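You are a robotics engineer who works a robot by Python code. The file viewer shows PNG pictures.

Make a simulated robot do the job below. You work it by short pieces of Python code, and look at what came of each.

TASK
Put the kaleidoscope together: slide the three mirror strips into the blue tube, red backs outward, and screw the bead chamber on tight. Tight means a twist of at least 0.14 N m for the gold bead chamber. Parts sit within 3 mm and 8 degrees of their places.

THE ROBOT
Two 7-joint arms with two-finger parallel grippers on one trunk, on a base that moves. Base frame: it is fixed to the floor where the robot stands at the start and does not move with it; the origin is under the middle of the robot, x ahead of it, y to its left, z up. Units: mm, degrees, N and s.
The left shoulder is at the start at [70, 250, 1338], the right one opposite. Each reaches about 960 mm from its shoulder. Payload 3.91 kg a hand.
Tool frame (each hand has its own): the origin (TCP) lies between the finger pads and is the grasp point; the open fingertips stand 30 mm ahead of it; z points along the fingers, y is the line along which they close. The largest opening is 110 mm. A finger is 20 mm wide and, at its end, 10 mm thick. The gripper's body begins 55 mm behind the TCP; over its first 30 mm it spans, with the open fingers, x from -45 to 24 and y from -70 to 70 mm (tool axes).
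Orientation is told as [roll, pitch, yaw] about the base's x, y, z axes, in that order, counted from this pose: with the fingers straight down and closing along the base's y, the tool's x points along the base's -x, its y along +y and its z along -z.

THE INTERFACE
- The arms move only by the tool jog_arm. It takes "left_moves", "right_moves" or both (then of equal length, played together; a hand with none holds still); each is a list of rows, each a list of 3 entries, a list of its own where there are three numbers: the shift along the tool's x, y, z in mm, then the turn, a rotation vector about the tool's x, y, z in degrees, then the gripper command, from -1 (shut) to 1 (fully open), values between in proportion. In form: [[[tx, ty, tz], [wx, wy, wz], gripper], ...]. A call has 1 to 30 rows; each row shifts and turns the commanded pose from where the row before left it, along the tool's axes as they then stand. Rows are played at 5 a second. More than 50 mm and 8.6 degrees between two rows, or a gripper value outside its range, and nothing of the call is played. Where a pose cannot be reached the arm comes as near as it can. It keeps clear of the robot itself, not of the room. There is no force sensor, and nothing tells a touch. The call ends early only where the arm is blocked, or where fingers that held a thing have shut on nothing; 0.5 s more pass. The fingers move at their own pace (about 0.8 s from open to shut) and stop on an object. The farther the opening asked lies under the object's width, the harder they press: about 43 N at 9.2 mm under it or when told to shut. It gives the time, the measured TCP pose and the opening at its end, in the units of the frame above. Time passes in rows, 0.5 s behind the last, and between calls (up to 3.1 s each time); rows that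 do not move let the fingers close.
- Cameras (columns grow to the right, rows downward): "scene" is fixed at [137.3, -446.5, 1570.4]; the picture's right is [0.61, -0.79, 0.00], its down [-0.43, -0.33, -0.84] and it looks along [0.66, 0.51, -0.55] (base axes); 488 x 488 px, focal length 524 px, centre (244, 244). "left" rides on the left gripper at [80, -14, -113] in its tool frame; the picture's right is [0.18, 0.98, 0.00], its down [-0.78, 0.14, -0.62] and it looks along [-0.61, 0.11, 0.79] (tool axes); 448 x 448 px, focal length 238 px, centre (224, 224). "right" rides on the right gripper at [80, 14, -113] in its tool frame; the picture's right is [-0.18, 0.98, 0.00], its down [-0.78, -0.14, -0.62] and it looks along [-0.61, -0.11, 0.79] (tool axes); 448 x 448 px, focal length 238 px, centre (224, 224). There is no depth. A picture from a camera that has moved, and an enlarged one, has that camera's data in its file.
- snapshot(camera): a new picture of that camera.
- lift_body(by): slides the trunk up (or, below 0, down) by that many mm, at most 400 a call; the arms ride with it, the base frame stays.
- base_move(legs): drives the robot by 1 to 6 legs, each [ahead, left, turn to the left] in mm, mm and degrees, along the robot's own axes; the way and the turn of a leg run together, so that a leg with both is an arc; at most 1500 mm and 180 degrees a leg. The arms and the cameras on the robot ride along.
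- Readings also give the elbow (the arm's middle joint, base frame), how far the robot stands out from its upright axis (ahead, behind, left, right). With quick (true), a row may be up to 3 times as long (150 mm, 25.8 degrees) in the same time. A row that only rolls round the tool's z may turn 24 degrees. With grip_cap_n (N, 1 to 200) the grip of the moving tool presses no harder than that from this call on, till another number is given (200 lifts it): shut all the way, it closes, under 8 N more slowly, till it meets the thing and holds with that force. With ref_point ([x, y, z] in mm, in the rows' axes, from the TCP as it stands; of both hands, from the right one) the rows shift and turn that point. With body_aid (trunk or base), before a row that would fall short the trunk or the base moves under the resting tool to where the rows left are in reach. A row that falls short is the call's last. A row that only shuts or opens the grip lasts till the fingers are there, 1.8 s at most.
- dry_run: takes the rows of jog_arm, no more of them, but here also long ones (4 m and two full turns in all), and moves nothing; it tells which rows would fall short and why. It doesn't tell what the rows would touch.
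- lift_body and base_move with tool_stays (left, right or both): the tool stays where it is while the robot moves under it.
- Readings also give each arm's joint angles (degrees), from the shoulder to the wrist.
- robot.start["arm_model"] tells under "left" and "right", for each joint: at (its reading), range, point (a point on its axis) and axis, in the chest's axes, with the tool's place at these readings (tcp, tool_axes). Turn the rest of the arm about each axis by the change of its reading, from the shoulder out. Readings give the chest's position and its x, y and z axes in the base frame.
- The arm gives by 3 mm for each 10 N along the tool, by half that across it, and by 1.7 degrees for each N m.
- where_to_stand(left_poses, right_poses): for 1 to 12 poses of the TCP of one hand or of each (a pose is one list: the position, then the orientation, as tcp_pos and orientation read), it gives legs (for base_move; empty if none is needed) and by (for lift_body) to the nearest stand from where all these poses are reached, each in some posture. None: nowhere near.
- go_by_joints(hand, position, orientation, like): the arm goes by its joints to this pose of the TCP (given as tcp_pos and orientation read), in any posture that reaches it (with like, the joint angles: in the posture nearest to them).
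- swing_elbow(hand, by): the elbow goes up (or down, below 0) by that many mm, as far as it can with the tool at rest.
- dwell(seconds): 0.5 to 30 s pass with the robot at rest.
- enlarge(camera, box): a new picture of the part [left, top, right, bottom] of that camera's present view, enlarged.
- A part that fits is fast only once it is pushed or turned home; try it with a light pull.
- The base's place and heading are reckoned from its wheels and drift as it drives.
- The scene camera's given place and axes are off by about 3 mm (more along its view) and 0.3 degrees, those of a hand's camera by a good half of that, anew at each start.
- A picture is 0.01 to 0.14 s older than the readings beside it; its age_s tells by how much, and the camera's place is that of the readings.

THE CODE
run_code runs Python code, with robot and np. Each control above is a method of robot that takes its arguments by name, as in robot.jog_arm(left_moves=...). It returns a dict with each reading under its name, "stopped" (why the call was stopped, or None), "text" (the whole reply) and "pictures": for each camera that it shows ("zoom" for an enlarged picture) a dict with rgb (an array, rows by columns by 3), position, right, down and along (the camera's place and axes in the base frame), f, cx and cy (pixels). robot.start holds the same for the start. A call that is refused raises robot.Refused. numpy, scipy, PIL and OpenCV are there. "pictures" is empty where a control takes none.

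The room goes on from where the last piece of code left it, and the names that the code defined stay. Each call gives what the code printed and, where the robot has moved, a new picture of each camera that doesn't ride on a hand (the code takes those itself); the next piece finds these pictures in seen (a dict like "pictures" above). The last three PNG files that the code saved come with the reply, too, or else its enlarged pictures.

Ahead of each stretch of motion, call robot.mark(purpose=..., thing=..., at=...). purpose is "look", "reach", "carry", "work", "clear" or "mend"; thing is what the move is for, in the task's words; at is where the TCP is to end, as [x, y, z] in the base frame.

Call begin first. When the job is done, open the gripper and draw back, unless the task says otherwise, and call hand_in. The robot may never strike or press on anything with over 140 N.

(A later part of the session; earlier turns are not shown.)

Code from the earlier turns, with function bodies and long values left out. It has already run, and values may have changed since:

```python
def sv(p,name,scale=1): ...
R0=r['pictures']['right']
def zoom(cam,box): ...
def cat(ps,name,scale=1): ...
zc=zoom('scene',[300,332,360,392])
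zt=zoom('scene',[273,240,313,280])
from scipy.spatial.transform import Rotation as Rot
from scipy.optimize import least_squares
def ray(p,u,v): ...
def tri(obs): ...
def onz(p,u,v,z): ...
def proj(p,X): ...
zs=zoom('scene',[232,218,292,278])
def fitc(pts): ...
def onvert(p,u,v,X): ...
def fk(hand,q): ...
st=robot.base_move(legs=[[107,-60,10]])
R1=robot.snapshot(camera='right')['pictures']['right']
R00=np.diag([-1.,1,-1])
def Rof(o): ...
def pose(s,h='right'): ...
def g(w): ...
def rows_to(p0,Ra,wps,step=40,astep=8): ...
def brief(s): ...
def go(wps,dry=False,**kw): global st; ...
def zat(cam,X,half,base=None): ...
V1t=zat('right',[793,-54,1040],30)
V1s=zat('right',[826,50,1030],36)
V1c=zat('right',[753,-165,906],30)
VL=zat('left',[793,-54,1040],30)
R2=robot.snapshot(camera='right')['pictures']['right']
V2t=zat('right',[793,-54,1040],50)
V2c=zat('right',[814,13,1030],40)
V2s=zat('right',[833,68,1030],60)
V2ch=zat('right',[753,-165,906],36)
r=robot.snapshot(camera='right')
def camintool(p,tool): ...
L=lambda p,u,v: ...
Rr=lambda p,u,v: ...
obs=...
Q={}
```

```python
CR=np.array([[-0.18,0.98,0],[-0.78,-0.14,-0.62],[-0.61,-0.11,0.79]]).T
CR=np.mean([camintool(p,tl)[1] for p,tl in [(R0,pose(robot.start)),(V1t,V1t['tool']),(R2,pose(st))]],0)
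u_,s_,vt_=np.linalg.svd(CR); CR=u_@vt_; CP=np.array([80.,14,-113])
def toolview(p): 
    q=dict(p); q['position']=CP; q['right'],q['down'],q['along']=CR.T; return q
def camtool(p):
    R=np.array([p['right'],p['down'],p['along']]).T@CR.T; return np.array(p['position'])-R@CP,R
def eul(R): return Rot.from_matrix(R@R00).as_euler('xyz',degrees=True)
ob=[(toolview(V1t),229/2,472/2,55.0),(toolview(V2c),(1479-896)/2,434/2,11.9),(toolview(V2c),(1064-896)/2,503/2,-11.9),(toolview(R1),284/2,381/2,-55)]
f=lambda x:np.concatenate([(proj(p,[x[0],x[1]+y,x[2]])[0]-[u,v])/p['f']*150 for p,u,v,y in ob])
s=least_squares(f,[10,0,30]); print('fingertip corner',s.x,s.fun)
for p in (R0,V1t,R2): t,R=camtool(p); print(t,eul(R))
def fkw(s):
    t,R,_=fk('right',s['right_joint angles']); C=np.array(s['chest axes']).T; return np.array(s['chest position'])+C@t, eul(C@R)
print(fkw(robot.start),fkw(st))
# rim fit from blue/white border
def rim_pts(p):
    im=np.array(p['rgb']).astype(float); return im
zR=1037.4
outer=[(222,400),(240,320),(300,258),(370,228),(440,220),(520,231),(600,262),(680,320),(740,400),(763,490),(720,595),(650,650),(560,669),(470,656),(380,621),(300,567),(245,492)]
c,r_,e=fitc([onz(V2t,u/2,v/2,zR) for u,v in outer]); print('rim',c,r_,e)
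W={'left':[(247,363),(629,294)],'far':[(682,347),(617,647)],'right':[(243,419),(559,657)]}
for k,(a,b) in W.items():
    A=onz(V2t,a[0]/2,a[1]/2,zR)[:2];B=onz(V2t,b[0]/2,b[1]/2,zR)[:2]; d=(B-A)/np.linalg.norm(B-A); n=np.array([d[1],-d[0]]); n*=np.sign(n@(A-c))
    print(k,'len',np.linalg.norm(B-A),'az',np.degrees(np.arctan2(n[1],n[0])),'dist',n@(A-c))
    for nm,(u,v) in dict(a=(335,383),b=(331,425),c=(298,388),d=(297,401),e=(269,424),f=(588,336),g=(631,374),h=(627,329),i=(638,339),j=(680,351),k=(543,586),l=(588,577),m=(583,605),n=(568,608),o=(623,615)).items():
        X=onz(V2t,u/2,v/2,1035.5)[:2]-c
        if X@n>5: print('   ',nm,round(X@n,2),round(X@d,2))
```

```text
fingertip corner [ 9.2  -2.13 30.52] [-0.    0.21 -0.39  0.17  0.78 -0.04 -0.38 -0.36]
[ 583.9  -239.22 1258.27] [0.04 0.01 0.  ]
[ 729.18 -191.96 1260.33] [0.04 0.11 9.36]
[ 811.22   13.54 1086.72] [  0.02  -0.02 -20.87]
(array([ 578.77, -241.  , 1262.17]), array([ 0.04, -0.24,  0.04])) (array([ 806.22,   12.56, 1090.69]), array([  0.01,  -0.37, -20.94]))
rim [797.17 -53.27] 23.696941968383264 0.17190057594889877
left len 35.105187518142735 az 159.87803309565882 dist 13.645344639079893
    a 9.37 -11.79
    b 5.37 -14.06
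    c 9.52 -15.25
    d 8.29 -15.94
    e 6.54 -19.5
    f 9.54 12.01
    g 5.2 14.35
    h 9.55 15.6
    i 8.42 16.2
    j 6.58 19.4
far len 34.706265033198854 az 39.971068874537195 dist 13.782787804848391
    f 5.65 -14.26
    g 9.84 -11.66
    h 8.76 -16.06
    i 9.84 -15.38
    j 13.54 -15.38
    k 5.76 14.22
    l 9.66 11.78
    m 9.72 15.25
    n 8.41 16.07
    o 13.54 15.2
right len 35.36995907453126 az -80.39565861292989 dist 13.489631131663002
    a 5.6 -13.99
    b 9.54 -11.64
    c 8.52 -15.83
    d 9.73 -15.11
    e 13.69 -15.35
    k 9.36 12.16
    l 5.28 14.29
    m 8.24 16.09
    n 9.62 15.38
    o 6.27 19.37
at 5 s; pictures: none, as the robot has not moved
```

```python
views={'V1':camtool(V1t),'V2':camtool(R2)}
def vname(p): 
    for k,(t,R) in views.items():
        if np.linalg.norm(camtool(p)[0]-t)<0.5: return k
names=list(obs); vn=list(views)
def mk(p,t,R,dm):
    q=dict(p); Rc=R@Rot.from_rotvec(np.radians(dm[3:])).as_matrix()@CR
    q['position']=t+R@(CP+dm[:3]); q['right'],q['down'],q['along']=Rc.T; return q
def res(x):
    dm=x[:6]; out=[dm[:3]/1.7,dm[3:]/0.17]; T={}
    for i,k in enumerate(vn):
        d=x[6+6*i:12+6*i]; out+=[d[:3]/0.7,d[3:]/0.07]; T[k]=(views[k][0]+d[:3],Rot.from_rotvec(np.radians(d[3:])).as_matrix()@views[k][1])
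    X=dict(zip(names,x[6+6*len(vn):].reshape(-1,3)))
    for k in names:
        for p,u,v in obs[k]: out.append((proj(mk(p,*T[vname(p)],dm),X[k])[0]-[u,v])/0.6)
    for p,u,v,y in ob: out.append((proj(mk(p,np.zeros(3),np.eye(3),dm),[9.7,y,29.7])[0]-[u,v])/p['f']*150/0.5)
    for s_ in 'AB':
        out.append([(np.linalg.norm(X[s_+'nf']-X[s_+'ff'])-30)/0.15,(np.linalg.norm(X[s_+'nb']-X[s_+'fb'])-30)/0.15])
    out.append([(X['board1'][2]-X['board2'][2])/1.5,(X['board3'][2]-X['board2'][2])/1.5,(X['Anf'][2]-X['Cnf'][2])/0.4])
    return np.concatenate(out)
x0=np.r_[np.zeros(6+6*len(vn)),np.concatenate([Q[k] for k in names])]
s=least_squares(res,x0); DM=s.x[:6].copy(); print(s.cost,s.x[:18].reshape(-1,6))
X=dict(zip(names,s.x[18:].reshape(-1,3)))
for k in names: print(k,X[k])
for s_ in 'AB':
    d=X[s_+'ff']+X[s_+'fb']-X[s_+'nf']-X[s_+'nb']; print(s_,np.degrees(np.arctan2(d[1],d[0])),sum(X[s_+k] for k in('nf','nb','ff','fb'))/4)
d=s.x[6:12]; v1=mk(V1s,views['V1'][0]+d[:3],Rot.from_rotvec(np.radians(d[3:])).as_matrix()@views['V1'][1],DM)
Cf=[onz(v1,(u-896)/2,v/2,X['Cnf'][2]) for u,v in [(993,513),(1010,520)]]; print(Cf,(Cf[0]+Cf[1]+X['Cnf']+X['Cnb'])/4)
d=Cf[0]+Cf[1]-X['Cnf']-X['Cnb'];print(np.degrees(np.arctan2(d[1],d[0])))
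S2=zoom('scene',[232,200,302,270]); V2h=zoom('right',[215,85,275,145]); cat([S2,V2h],'a.png',2)
```

```text
12.047221550511315 [[ 0.24  1.78 -0.81 -0.13  0.09  0.04]
 [-0.09 -0.38 -0.14 -0.03  0.07  0.02]
 [ 0.09  0.38  0.14  0.01 -0.06 -0.03]]
Anf [ 837.86  100.   1022.24]
Anb [ 839.05  102.96 1022.23]
Aff [ 865.93   89.58 1022.35]
Afb [ 867.11   92.36 1022.52]
Bnf [ 823.79   62.42 1022.56]
Bnb [ 825.12   65.41 1022.39]
Bff [ 851.88   52.12 1022.42]
Bfb [ 853.27   55.01 1022.12]
Cnf [ 810.06   25.16 1022.3 ]
Cnb [ 811.33   27.98 1022.06]
l1 [ 791.17  -29.88 1037.07]
g_lr_a [ 784.88  -59.17 1035.17]
g_lr_b [ 787.82  -62.63 1035.23]
g_lf_a [ 793.12  -36.74 1035.15]
g_lf_b [ 797.77  -35.93 1035.2 ]
bead_r [ 756.84 -161.38  896.8 ]
bead_b [ 748.25 -182.49  896.64]
bead_y [ 773.72 -156.08  896.81]
board1 [801.39 160.23 865.35]
board2 [ 662.27 -215.02  864.86]
board3 [ 792.7  -263.93  864.91]
Abase [838.36 102.4  897.68]
Bbase [824.81  64.72 896.27]
A -20.525902372763255 [ 852.49   96.22 1022.34]
B -20.205553226198276 [ 838.52   58.74 1022.37]
[array([ 838.34,   14.72, 1022.3 ]), array([ 839.42,   17.3 , 1022.3 ])] [ 824.79   21.29 1022.24]
-20.53275909831824
at 5 s; pictures: a.png
```

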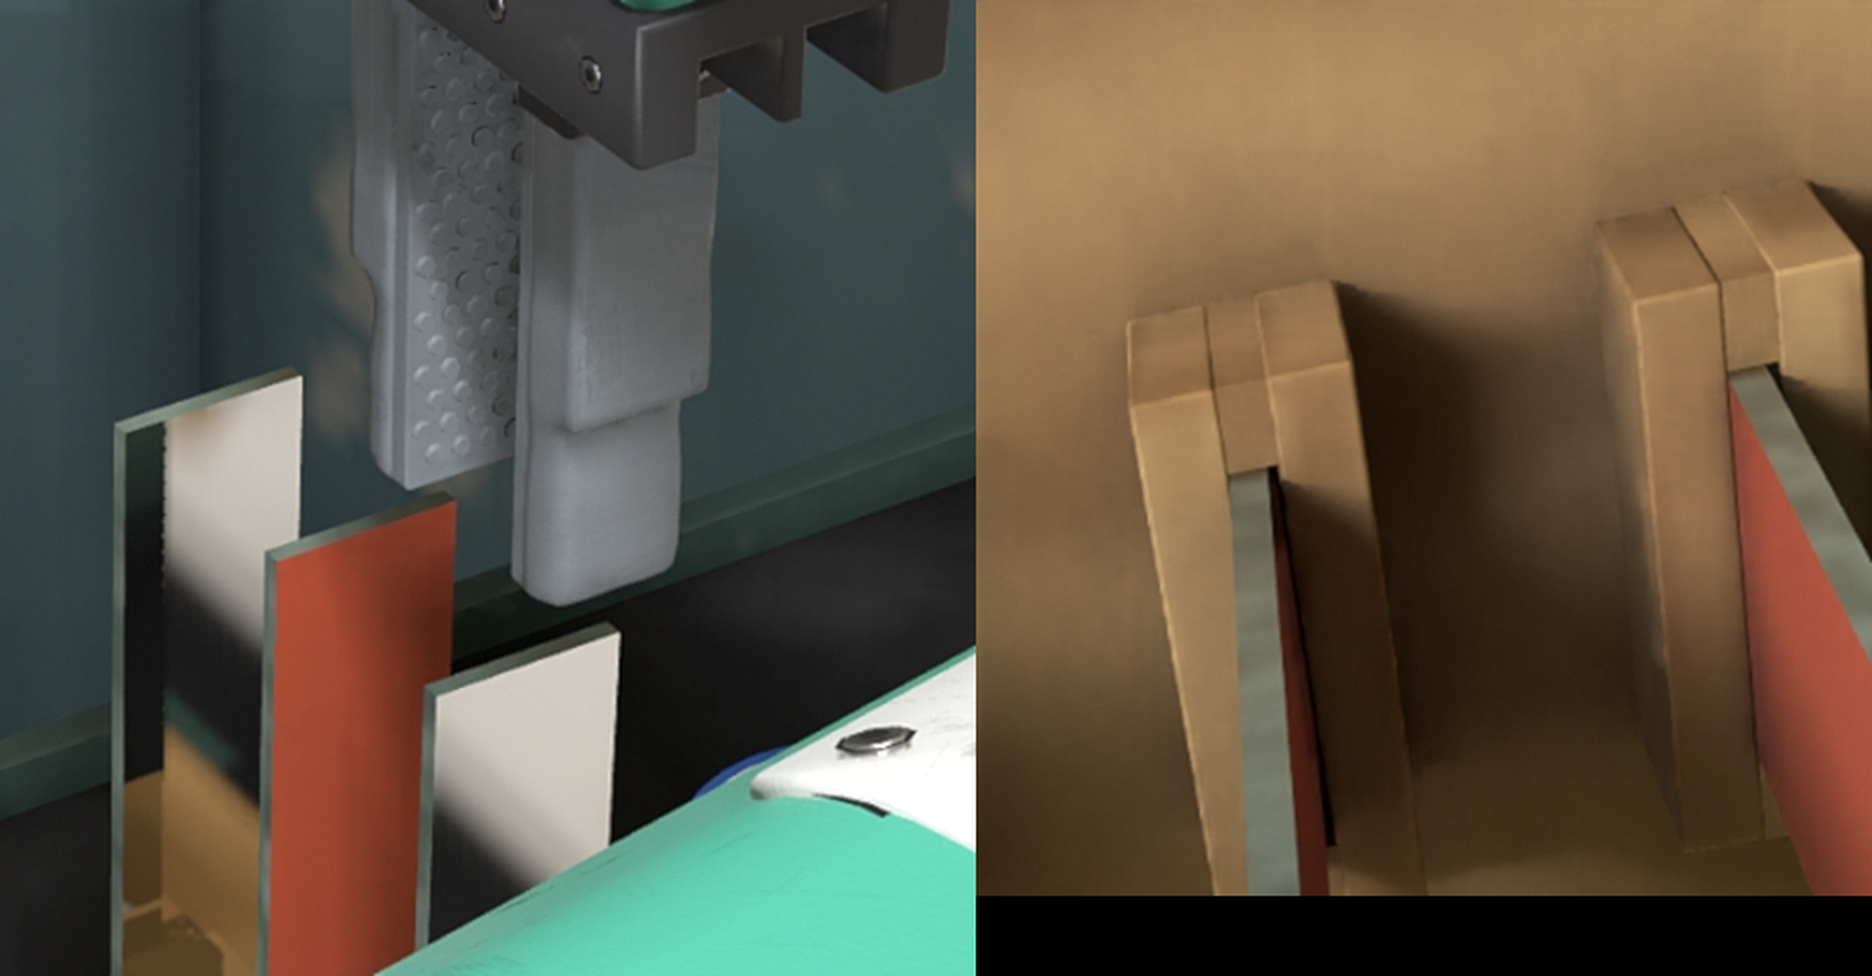

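```python
def cal(p):
    t,R=camtool(p); q=mk(p,t,R,DM); q['t']=t;q['R']=R; return q
def here():
    p=robot.snapshot(camera='right')['pictures']['right']; return camtool(p)
LOG=[]
def go(wps,dry=False,**kw):
    global st
    t,R=here()
    rows=rows_to(t,R,wps)
    if dry: print(len(rows),robot.dry_run(right_moves=rows)['text']); return
    st=robot.jog_arm(right_moves=rows,**kw); brief(st); t2,R2_=here()
    print(' cam-derived',t2,eul(R2_),'miss',t2-np.array(wps[-1][0])); LOG.append((t,t2,wps[-1],st)); return st
def zr(X,half):
    b=cal(robot.snapshot(camera='right')['pictures']['right']); return cal(zat('right',X,half,b))
robot.mark(purpose='reach',thing='first mirror strip',at=[825.7,23.7,1035])
go([([825.7,23.7,1062],[0,0,-20.5],g(24),20),([825.7,23.7,1035],[0,0,-20.5],g(24),15)])
V3c=zr([825,22,1022],50); V3t=zr([797,-51,1037],64); S3=zoom('scene',[232,210,302,280])
cat([V3c,V3t],'a.png',2); V3s=zr([845,77,1022],75); cat([V3s,S3],'b.png',2)
```

```text
t 6.2 tcp [826.0, 23.6, 1034.9] [-0.1, -0.1, -20.9] w 23.7 q [78.5, 12.0, -86.5, 61.7, -100.7, 85.5, -99.9] elb [614.6, -284.9, 1261.6] chest [117.9, -47.6, 1337.5] stopped None
 cam-derived [ 827.42   23.47 1035.06] [ -0.02  -0.11 -20.9 ] miss [ 1.72 -0.23  0.06]
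at 6 s; pictures: scene, a.png, b.png
```

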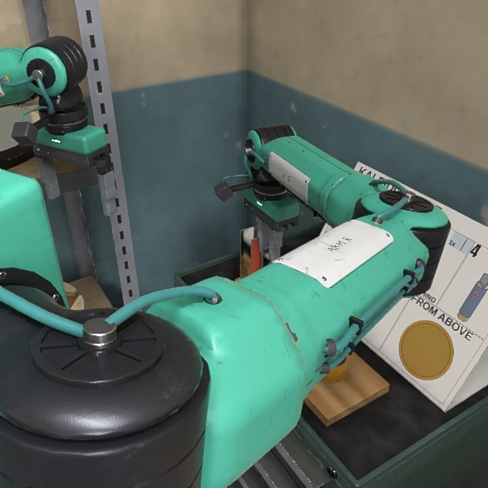

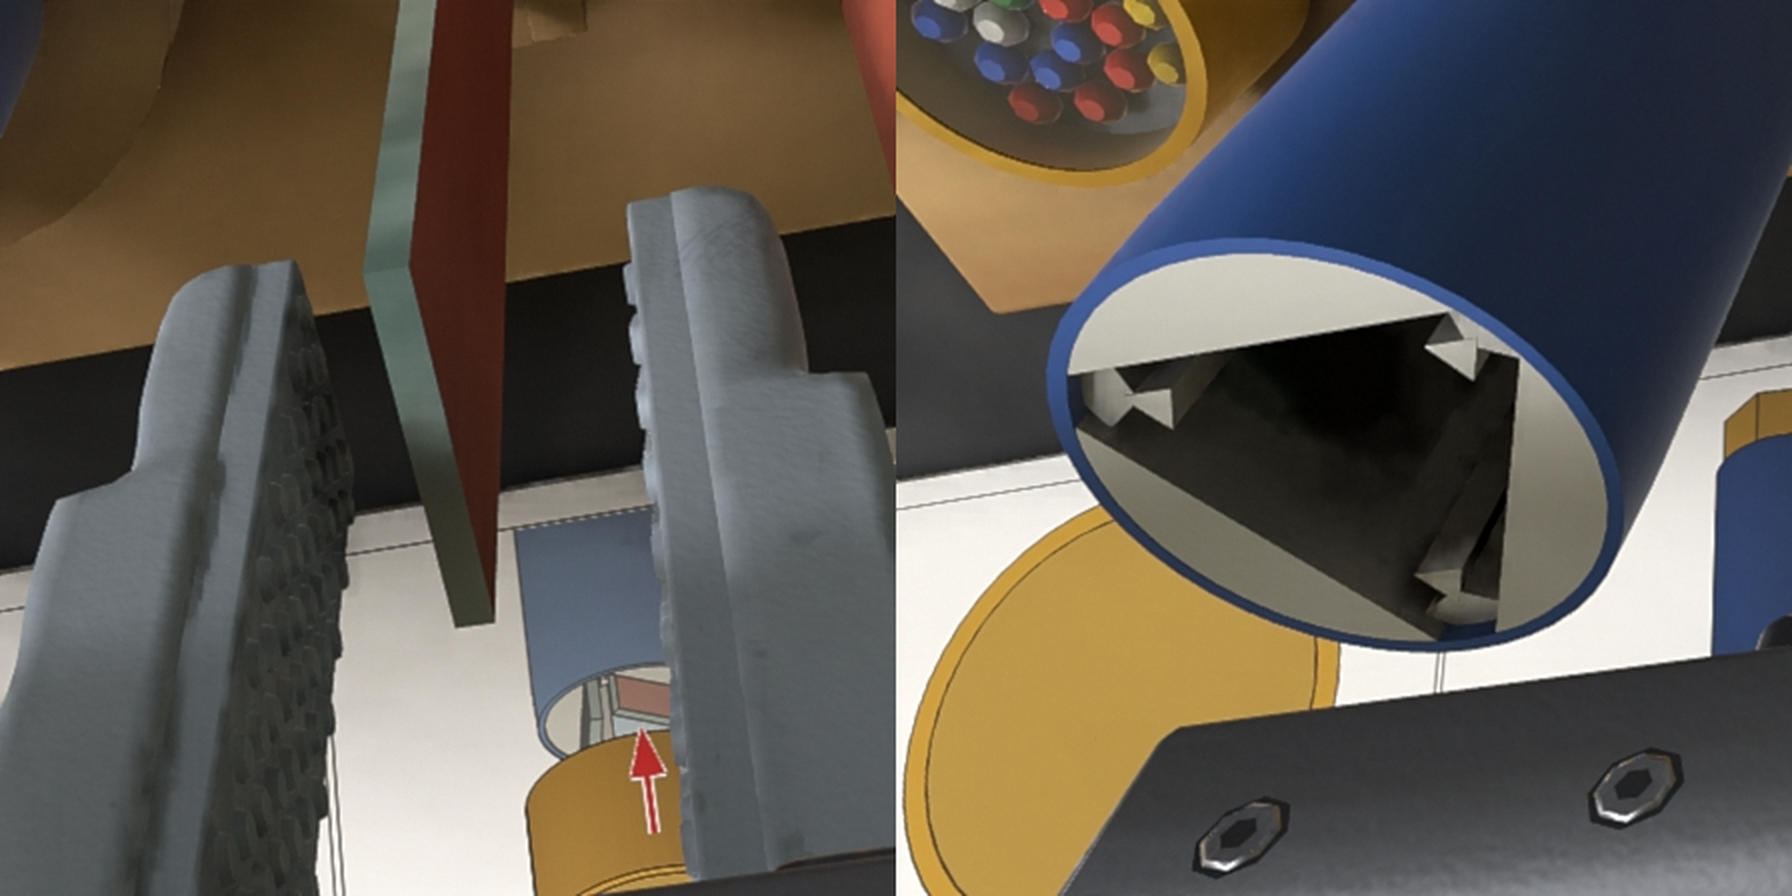

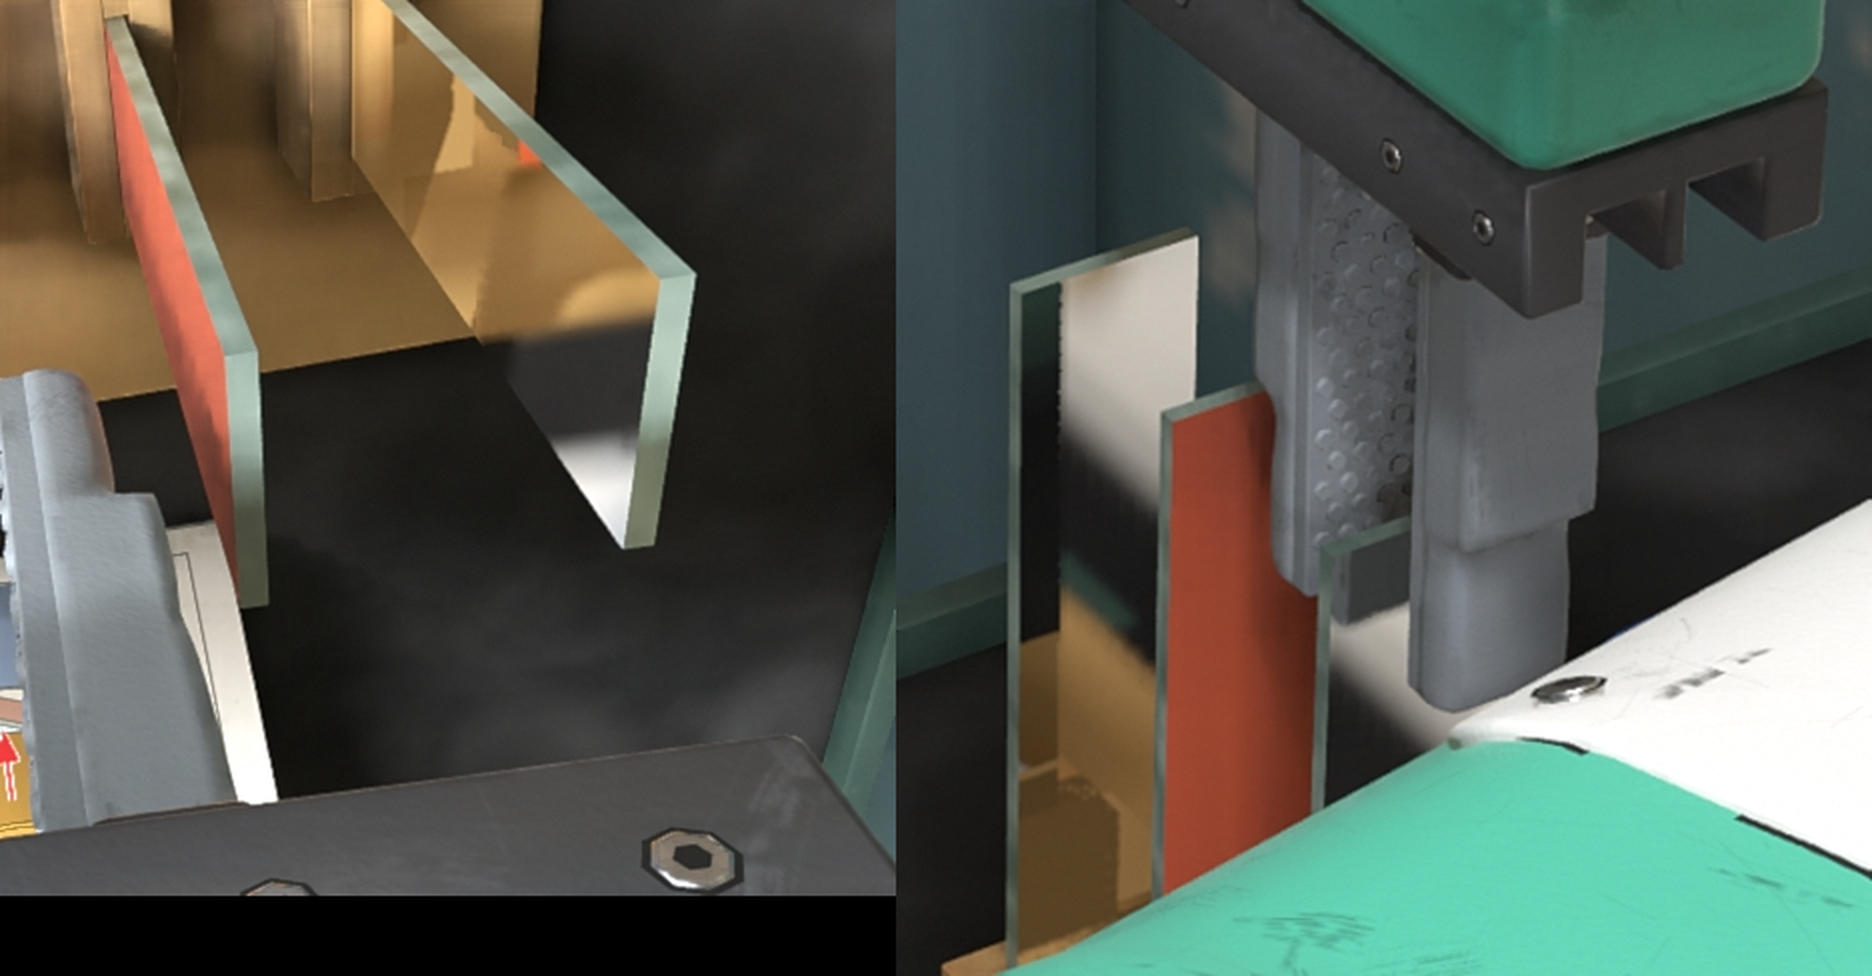

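```python
def vname(p):
    tt=p['t'] if 't' in p else camtool(p)[0]
    return min(views,key=lambda k:np.linalg.norm(views[k][0]-tt))
def add(k,o): obs.setdefault(k,[]).append(o)
views['V3']=(V3c['t'],V3c['R'])
for k,o in {'Anf':L(V3s,659,279),'Anb':L(V3s,697,273),'Aff':L(V3s,623,548),'Afb':L(V3s,654,545),'Bnf':L(V3s,223,355),'Bnb':L(V3s,258,350),'Bfb':L(V3s,268,604),
  'Cnf':L(V3c,363,274),'Cnb':L(V3c,409,267),'Cff':L(V3c,455,628),'Cfb':L(V3c,495,624),
  'g_lr_a':Rr(V3t,1171,390),'g_lr_b':Rr(V3t,1173,429),'g_lf_a':Rr(V3t,1424,347),'g_lf_b':Rr(V3t,1474,382),'g_fr_a':Rr(V3t,1415,576),'g_fr_b':Rr(V3t,1463,569)}.items(): add(k,o)
add('Cff',Rr(V1s,993,513));add('Cfb',Rr(V1s,1010,520)); add('g_fr_a',L(V2t,543,586)); add('g_fr_b',L(V2t,588,577))
def BA():
    global names,vn,DM,X,VP
    names=[k for k in obs if len(obs[k])>1]; vn=list(views)
    x0=np.r_[np.zeros(6+6*len(vn)),np.concatenate([tri(obs[k])[0] for k in names])]
    s=least_squares(res,x0,loss='soft_l1',f_scale=2); DM=s.x[:6].copy(); n=6+6*len(vn); print('cost',s.cost); print(s.x[:n].reshape(-1,6))
    X=dict(zip(names,s.x[n:].reshape(-1,3)))
    VP={k:(views[k][0]+s.x[6+6*i:9+6*i],Rot.from_rotvec(np.radians(s.x[9+6*i:12+6*i])).as_matrix()@views[k][1]) for i,k in enumerate(vn)}
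BA()
for k in names: print(k,X[k])
t,R=VP['V3']
for k in ('Cnf','Cnb','Cff','Cfb'): print(k,'in tool',R.T@(X[k]-t))
G=np.array([X[k] for k in names if k.startswith('g_')]); print('guide centre',G.mean(0),np.linalg.norm(G-G.mean(0),axis=1),np.degrees(np.arctan2(*(G-G.mean(0))[:,[1,0]].T)))
```

```text
cost 15.518321299309573
[[ 0.29  1.78 -0.87 -0.13  0.08  0.06]
 [-0.03 -0.45 -0.18 -0.03  0.08  0.03]
 [ 0.07  0.1   0.38 -0.01 -0.05 -0.01]
 [-0.04  0.34 -0.19  0.02 -0.02 -0.02]]
Anf [ 837.82   99.64 1022.43]
Anb [ 839.11  102.73 1022.29]
Aff [ 865.91   89.25 1022.49]
Afb [ 867.14   92.08 1022.58]
Bnf [ 823.77   62.14 1022.66]
Bnb [ 825.12   65.16 1022.45]
Bff [ 851.84   51.79 1022.62]
Bfb [ 853.21   54.63 1022.39]
Cnf [ 810.03   24.83 1022.56]
Cnb [ 811.28   27.64 1022.35]
l1 [ 791.08  -30.2  1037.39]
g_lr_a [ 784.8   -59.47 1035.47]
g_lr_b [ 787.7   -62.93 1035.59]
g_lf_a [ 792.99  -37.07 1035.51]
g_lf_b [ 797.72  -36.25 1035.58]
bead_r [ 756.7  -161.59  897.4 ]
bead_b [ 748.12 -182.67  897.26]
bead_y [ 773.57 -156.3   897.39]
board1 [801.26 159.72 865.95]
board2 [ 662.21 -215.16  865.52]
board3 [ 792.5  -264.04  865.58]
Abase [838.3  102.03 897.93]
Bbase [824.73  64.35 896.59]
Cff [ 838.17   14.37 1022.5 ]
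Cfb [ 839.44   17.06 1022.38]
g_fr_a [ 811.09  -58.52 1035.99]
g_fr_b [ 812.97  -54.61 1035.33]
Cnf in tool [16.6  -5.24 12.28]
Cnb in tool [16.43 -2.17 12.49]
Cff in tool [-13.42  -4.96  12.39]
Cfb in tool [-13.64  -1.99  12.51]
guide centre [ 797.88  -51.47 1035.58] [15.33 15.32 15.21 15.23 14.98 15.42] [-148.57 -131.63  108.75   90.6   -28.07  -11.75]
at 6 s; pictures: none, as the robot has not moved
```

```python
st=robot.jog_arm(right_moves=[[[1.4,-1.0,0],[0,0,-0.3],-1],[[0,0,0],[0,0,0],-1]],grip_cap_n=25); brief(st)
V4c=zr([825,22,1022],50); print(V4c['t'],eul(V4c['R']))
robot.mark(purpose='carry',thing='first mirror strip',at=[806.7,-44.1,1217])
t,R=here(); e=eul(R)
if 0.3<st['right_grip_width']<4:
    go([(t+[0,0,40],e,-1,20),(t+[0,0,160],[0,0,-35],-1,40),([818,-3,1220],[0,0,-43],-1,40),([806.7,-44.1,1217],[0,0,-50.3],-1,25)])
V5=zr([800,-50,1040],36); V5f=cal(robot.snapshot(camera='right')['pictures']['right']); S5=zoom('scene',[268,225,328,285])
cat([V4c,V5f],'a.png',2); cat([V5,S5],'b.png',2)
```

```text
t 7.0 tcp [825.7, 22.5, 1034.5] [-0.2, -0.1, -20.5] w 2.4 q [78.5, 12.0, -86.6, 61.9, -100.7, 85.6, -100.0] elb [616.0, -286.1, 1260.3] chest [117.9, -47.8, 1337.5] stopped None
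[ 825.19   24.23 1035.23] [ -0.12  -0.07 -20.47]
t 10.0 tcp [806.2, -47.2, 1215.8] [0.0, 0.0, -50.1] w 1.9 q [90.3, 23.4, -79.6, 76.8, -92.3, 100.1, -67.5] elb [615.9, -361.2, 1345.0] chest [117.9, -48.2, 1337.5] stopped None
 cam-derived [ 808.56  -46.98 1215.89] [  0.04   0.07 -49.92] miss [ 1.86 -2.88 -1.11]
at 10 s; pictures: scene, a.png, b.png
```

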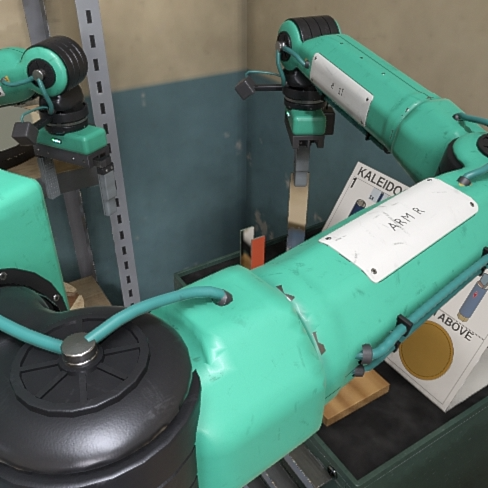

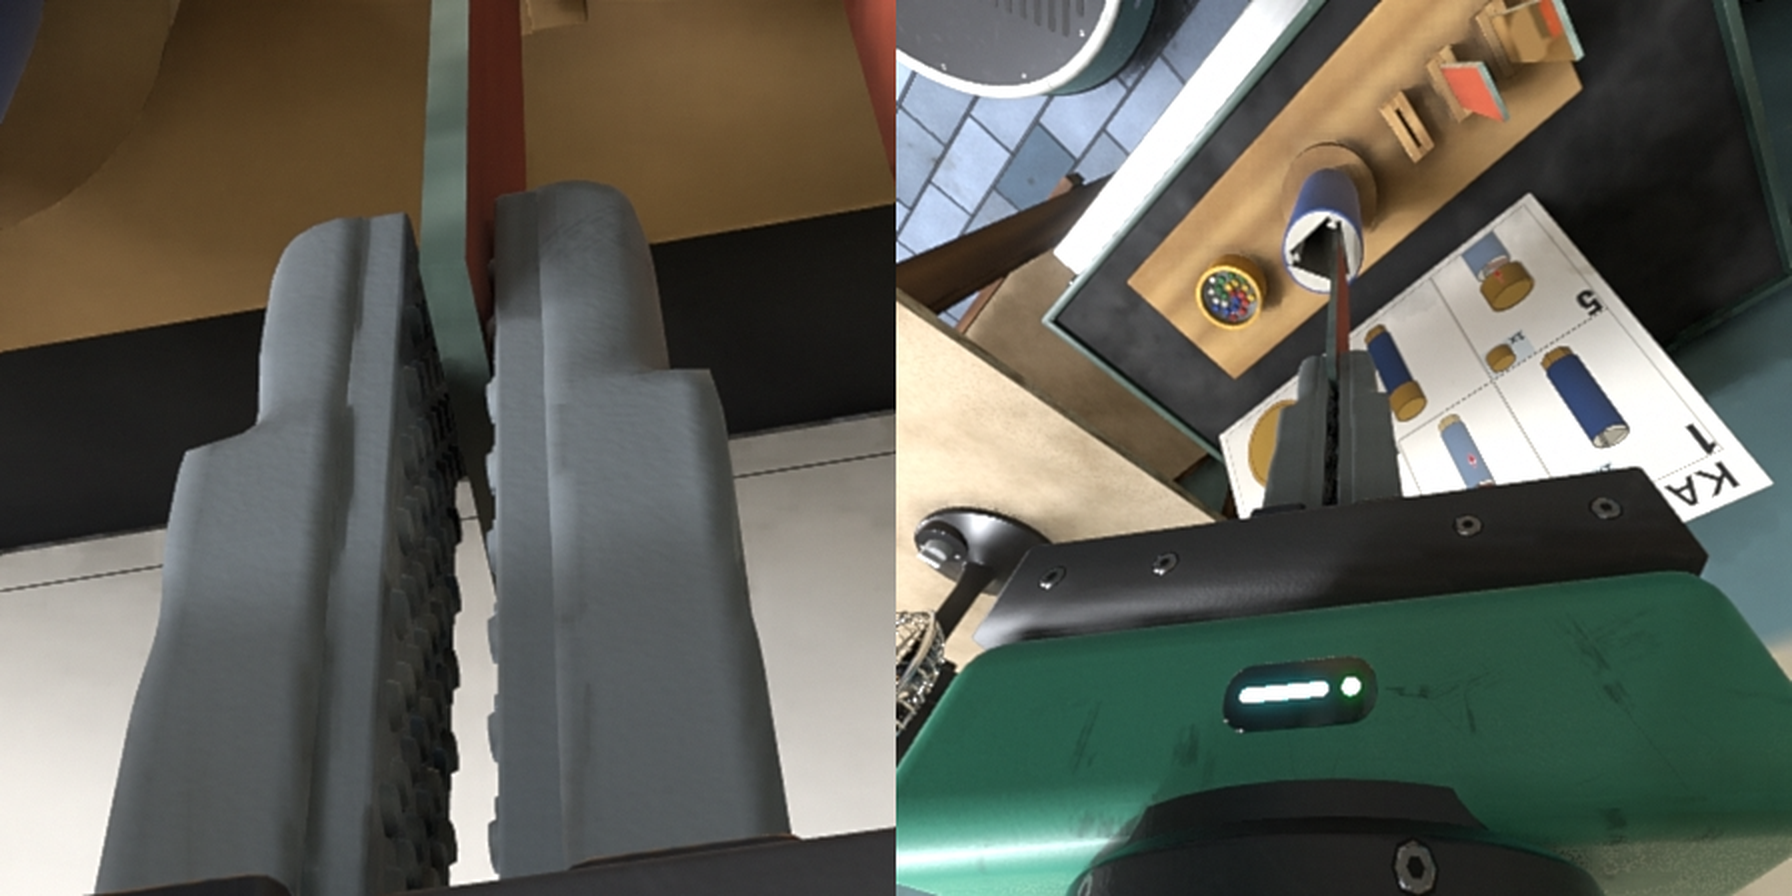

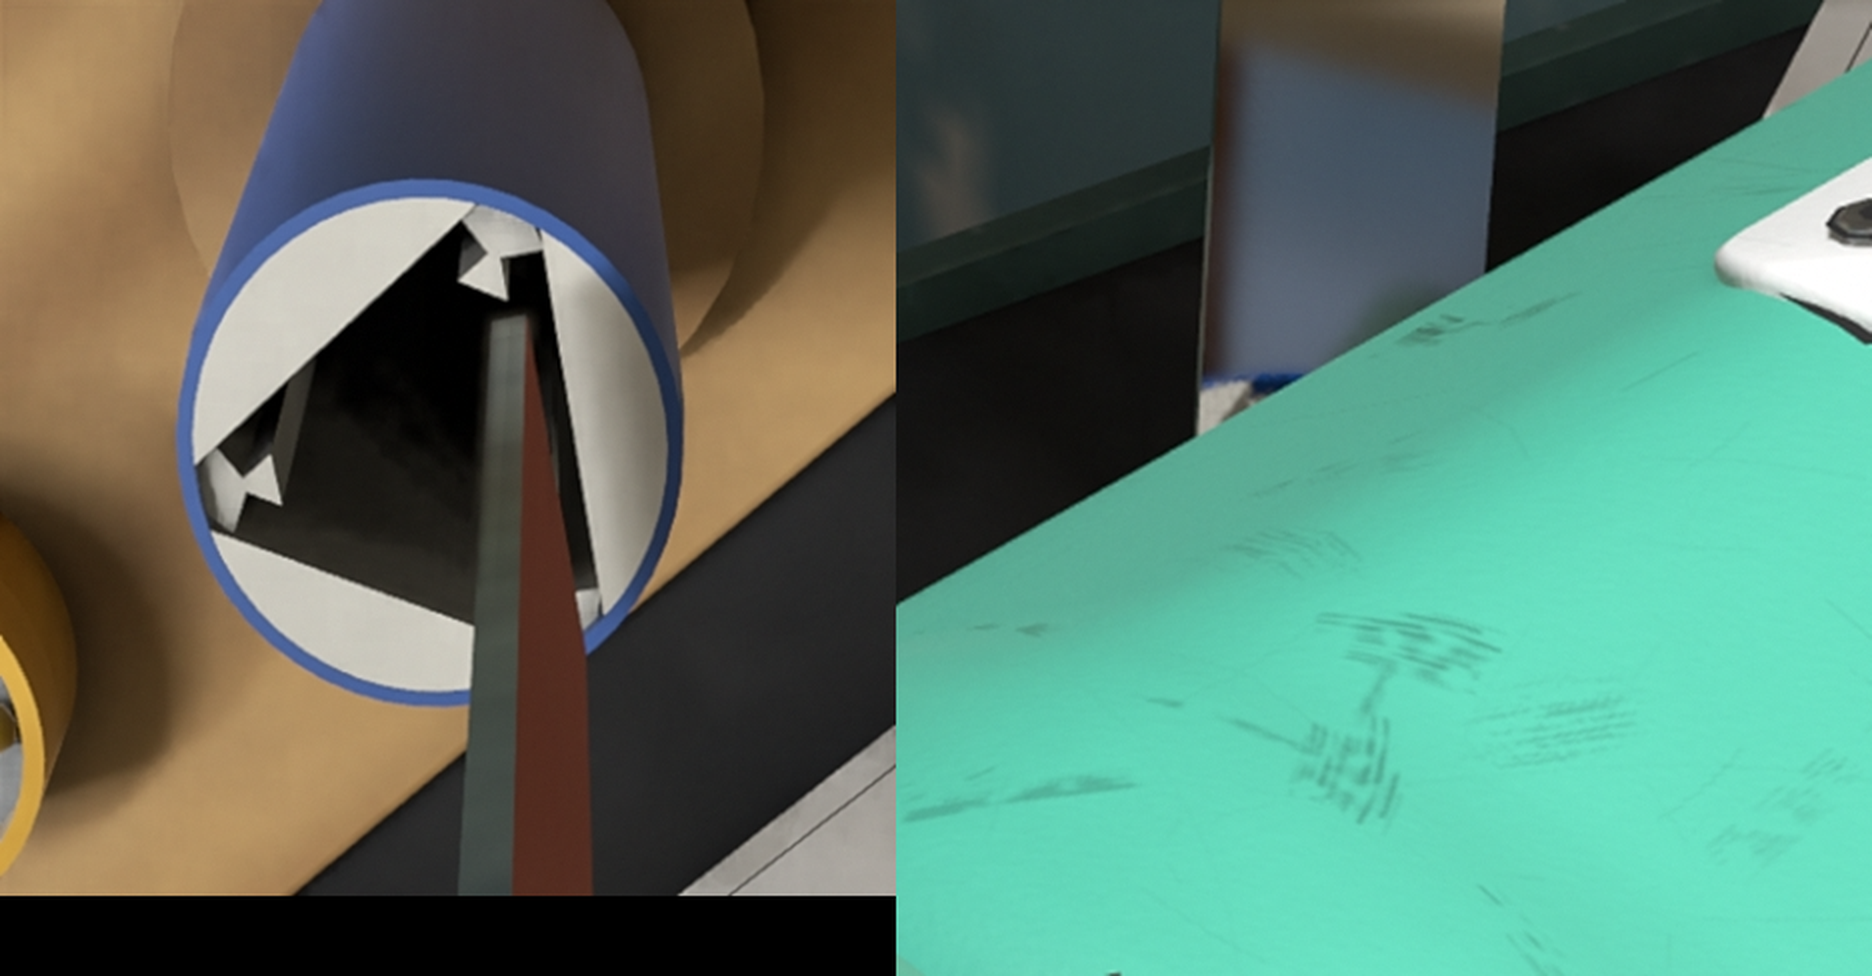

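```python
VL5=zoom('left',[0,190,60,250]); V5b=zr([806,-45,1042],24)
cat([V5b,VL5],'a.png',2)
V5top=cal(zoom('right',[180,150,260,230])); S5b=zoom('scene',[255,165,345,255]); cat([V5top,S5b],'b.png',2)
V5s=zr([845,77,1022],40); V5ch=zr([757,-164,900],30); cat([V5s,V5ch],'c.png',2)
```

```text
at 10 s; pictures: a.png, b.png, c.png
```

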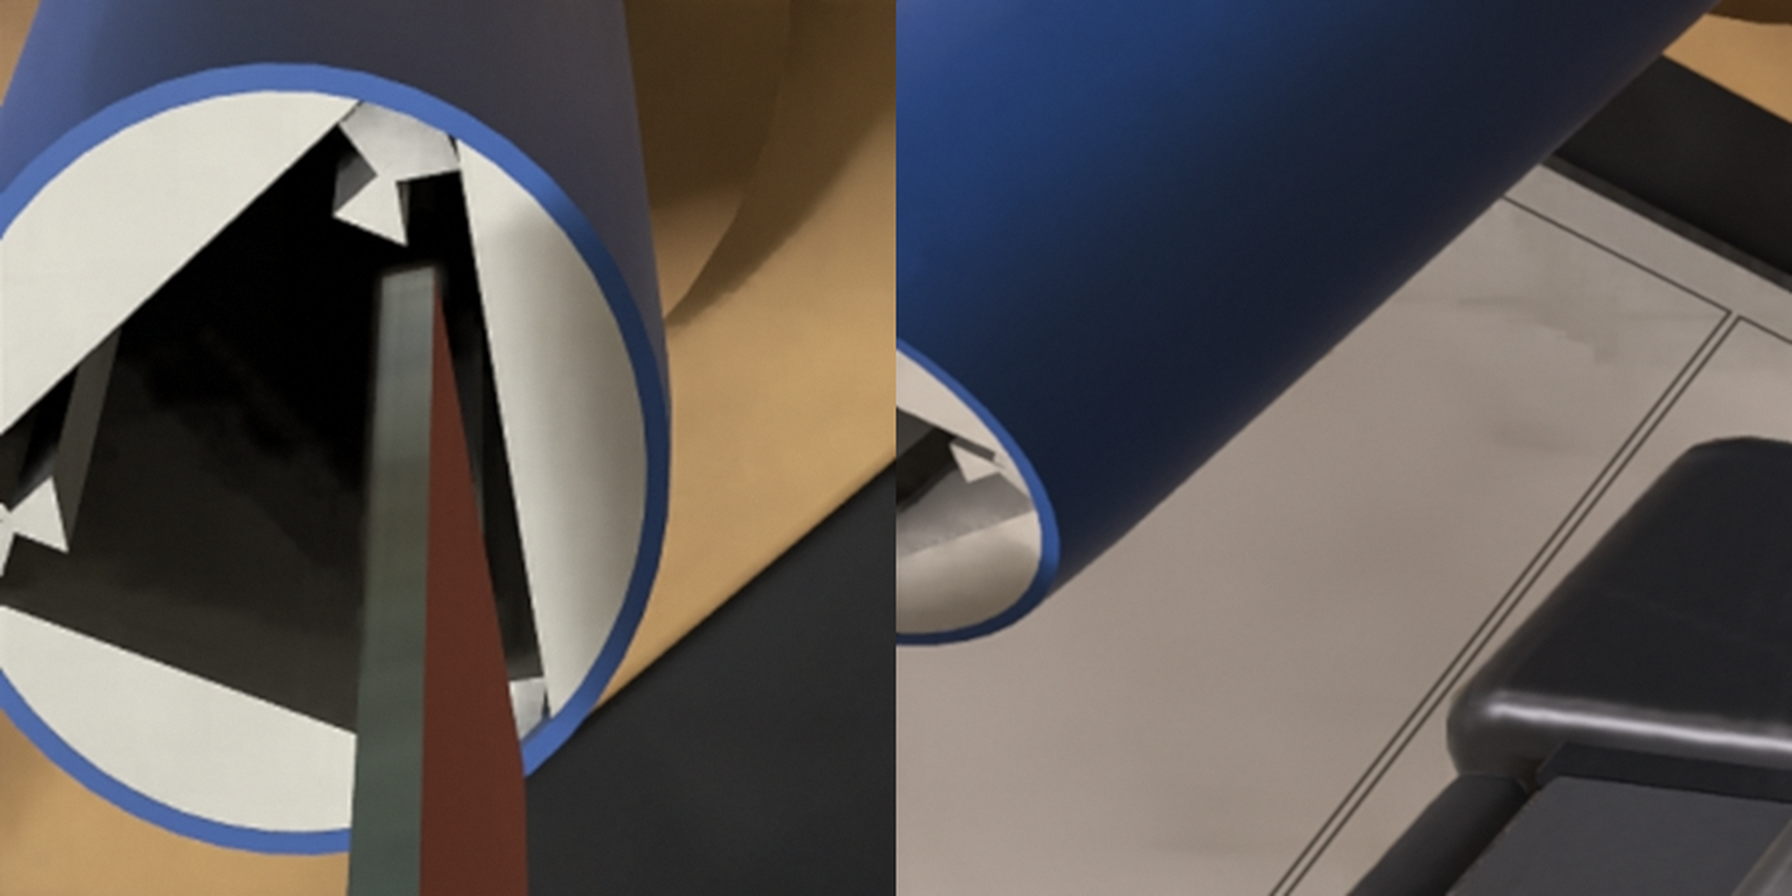

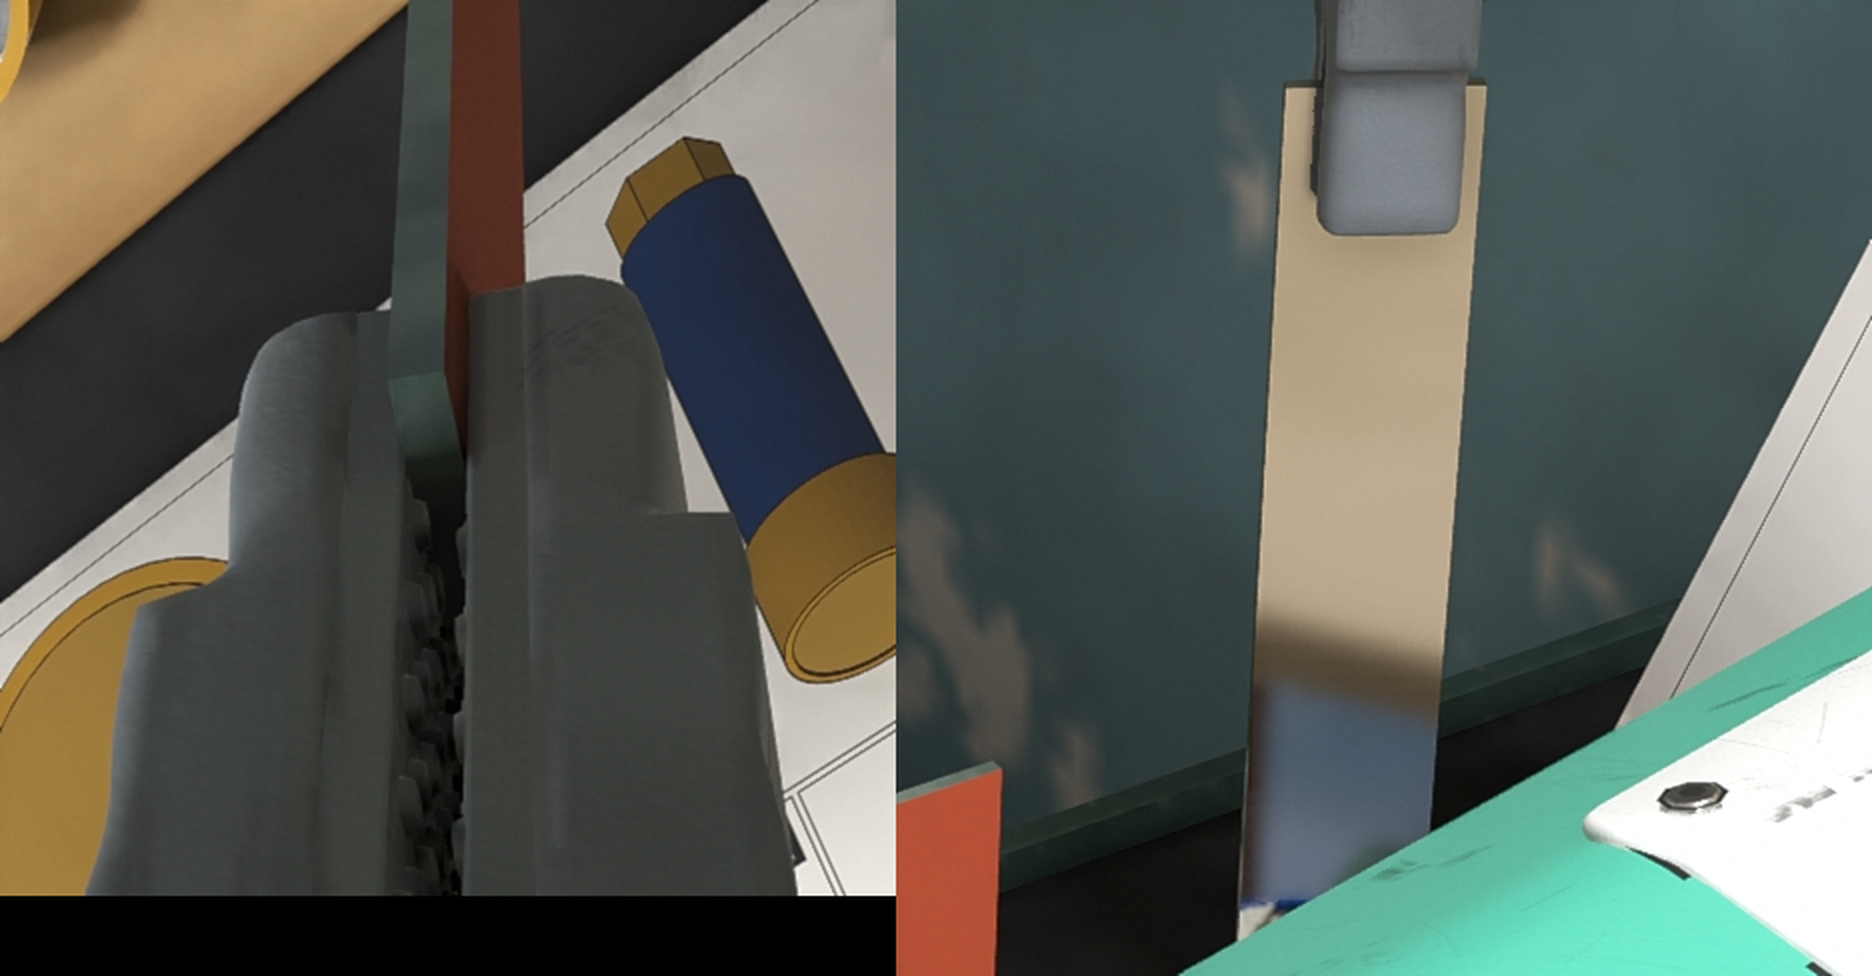

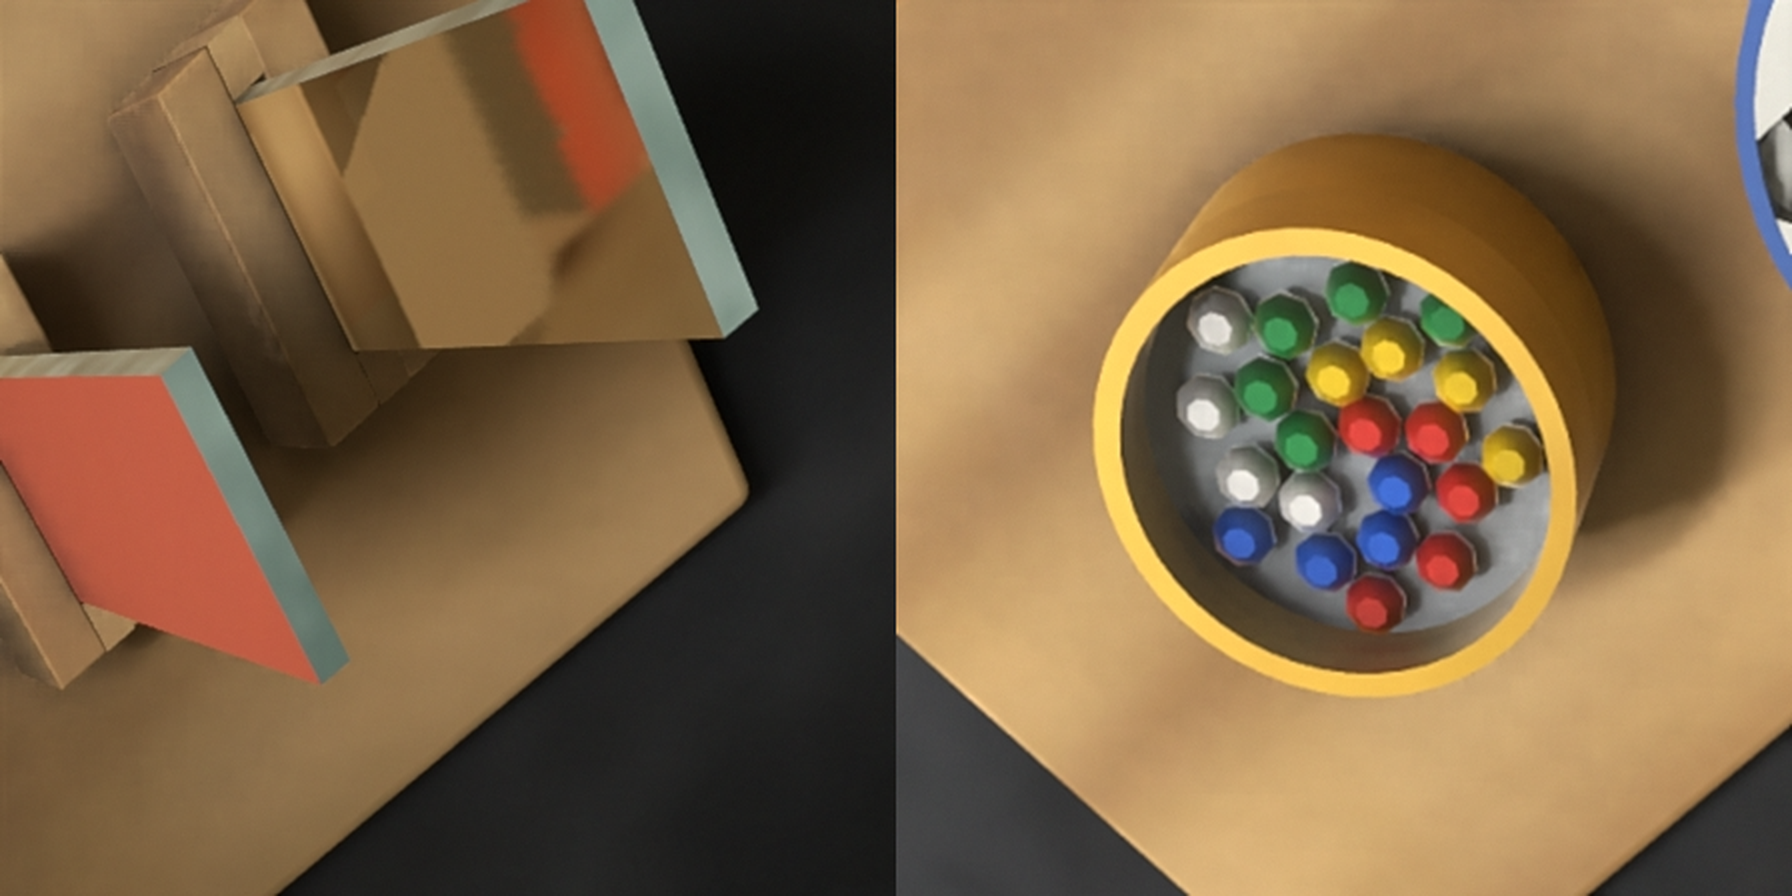

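```python
views['V5']=(V5['t'],V5['R'])
for k,o in {'Aff':L(V5s,725,338),'Afb':L(V5s,759,309),'Bnf':L(V5s,161,377),'Bnb':L(V5s,191,347),'Bff':L(V5s,319,685),'Bfb':L(V5s,349,660),'Abase':L(V5s,238,103),
 'g_lr_a':L(V5,271,453),'g_lr_b':L(V5,282,505),'g_lf_a':L(V5b,332,216),'g_lf_b':L(V5b,408,246),'bead_r':Rr(V5ch,1365,431),'bead_b':Rr(V5ch,1239,541),'bead_y':Rr(V5ch,1509,461)}.items(): add(k,o)
BA()
G=np.array([X[k] for k in names if k.startswith('g_')]); TC=G.mean(0); print('guide centre',TC,np.linalg.norm(G-TC,axis=1),np.degrees(np.arctan2(*(G-TC)[:,[1,0]].T)), X['l1'])
R9=lambda p,u,v:(p,(u-976)/2,v/2)
sob={'Anf':L(zs,146,213),'Anb':L(zs,134,203),'Aff':L(zs,352,147),'Afb':L(zs,339,135),'Bnf':L(zs,323,363),'Bnb':L(zs,310,351),'Bff':L(zs,532,292),'Bfb':L(zs,518,281),'Cnf':L(zs,509,520),'Cnb':L(zs,495,508),'Cff':L(zs,723,445),'Cfb':L(zs,708,432),
 'l1':R9(zt,1199,443),'g_lf_a':R9(zt,1291,484),'g_lf_b':R9(zt,1317,451),'g_fr_b':R9(zt,1641,445),'g_fr_a':R9(zt,1678,477),'g_lr_a':R9(zt,1486,646),'g_lr_b':R9(zt,1551,643),
 'bead_r':L(zc,483,414),'bead_y':L(zc,518,302),'bead_b':L(zc,608,547)}
def mks(p,d):
    q=dict(p); Rm=Rot.from_rotvec(np.radians(d[3:])).as_matrix(); q['position']=np.array(p['position'])+d[:3]
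    for k in('right','down','along'): q[k]=Rm@np.array(p[k])
    return q
fs=lambda d:np.concatenate([d[:3]/6,d[3:]/0.5]+[(proj(mks(p,d),X[k])[0]-[u,v])/p['f']*950/0.25 for k,(p,u,v) in sob.items()])
s=least_squares(fs,np.zeros(6)); DS=s.x; print('scene',DS,s.cost)
sc=lambda p:mks(p,DS)
def onplane(p,u,v,P0,n):
    o,d=ray(p,u,v); return o+d*((P0-o)@n)/(d@n)
def slot(az):
    a=np.radians(az); n=np.array([np.cos(a),np.sin(a),0]); w=np.array([-n[1],n[0],0]); return n,w
AZ=39.8; n,w=slot(AZ)
def nw(P): return np.array([(P-TC)@n,(P-TC)@w,P[2]])
print('scene: strip edges (n,w,z)')
for o in [Rr(S5b,1284,87),Rr(S5b,1487,85),Rr(S5,1221,2),Rr(S5,1505,2),Rr(S5,1206,270),Rr(S5,1485,270),Rr(S5,1198,425)]:
    print(nw(onplane(sc(o[0]),o[1],o[2],TC+9*n,n)))
print('scene: wall ends',[nw(onz(sc(zt),(u-976)/2,v/2,X['l1'][2])) for u,v in[(1234,402),(1711,393)]])
v5=lambda p:mk(p,*VP['V5'],DM)
print('tcp',nw(VP['V5'][0]),eul(VP['V5'][1]))
print('slot',[nw(onz(v5(V5b),u/2,v/2,TC[2])) for u,v in [(397,182),(459,171),(408,246),(543,677)]],[nw(onz(v5(V5b),u/2,v/2,X['l1'][2])) for u,v in [(457,139),(552,716)]])
for z in (1046,1050,1054): print(z,[nw(onz(v5(V5b),u/2,v/2,z)) for u,v in [(382,274),(436,265),(523,765)]])
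print('top',[nw(onz(v5(V5top),u/2,v/2,VP['V5'][0][2]-12.4)) for u,v in [(387,381),(444,372)]])
```

```text
cost 24.829912852540197
[[ 0.73  1.67 -0.87 -0.14 -0.05  0.05]
 [-0.05 -0.97 -0.56 -0.01  0.09  0.03]
 [ 0.31 -0.07  0.61  0.01 -0.06 -0.02]
 [ 0.34  0.2  -0.    0.02 -0.01 -0.03]
 [-0.64  0.75 -0.04 -0.06  0.02  0.02]]
guide centre [ 798.15  -51.86 1035.69] [15.35 15.38 15.22 15.21 14.97 15.42] [-148.74 -131.43  108.86   90.39  -27.94  -11.62] [ 791.36  -30.57 1037.43]
scene [-3.01 -0.47  3.73 -0.11 -0.03 -0.02] 11.924333671586403
scene: strip edges (n,w,z)
[   9.     13.76 1205.27]
[   9.    -16.84 1205.08]
[   9.     13.57 1106.37]
[   9.    -16.82 1105.7 ]
[   9.     13.57 1072.43]
[   9.    -16.89 1071.71]
[   9.     13.5  1052.16]
scene: wall ends [array([  13.74,   17.73, 1037.43]), array([  13.6 ,  -17.78, 1037.43])]
tcp [  11.12   -1.93 1215.85] [ -0.01   0.04 -49.9 ]
slot [array([   9.68,   15.44, 1035.69]), array([  13.54,   15.39, 1035.69]), array([   9.67,   11.73, 1035.69]), array([  13.47,  -15.67, 1035.69])] [array([  13.81,   17.55, 1037.43]), array([  13.71,  -17.7 , 1037.43])]
1046 [array([   8.43,   12.82, 1046.  ]), array([  11.7 ,   12.75, 1046.  ]), array([  11.73,  -17.61, 1046.  ])]
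1050 [array([   8.68,   13.75, 1050.  ]), array([  11.91,   13.68, 1050.  ]), array([  11.94,  -16.25, 1050.  ])]
1054 [array([   8.94,   14.68, 1054.  ]), array([  12.12,   14.61, 1054.  ]), array([  12.15,  -14.89, 1054.  ])]
top [array([   8.88,   12.41, 1203.45]), array([  11.96,   12.4 , 1203.45])]
at 10 s; pictures: none, as the robot has not moved
```

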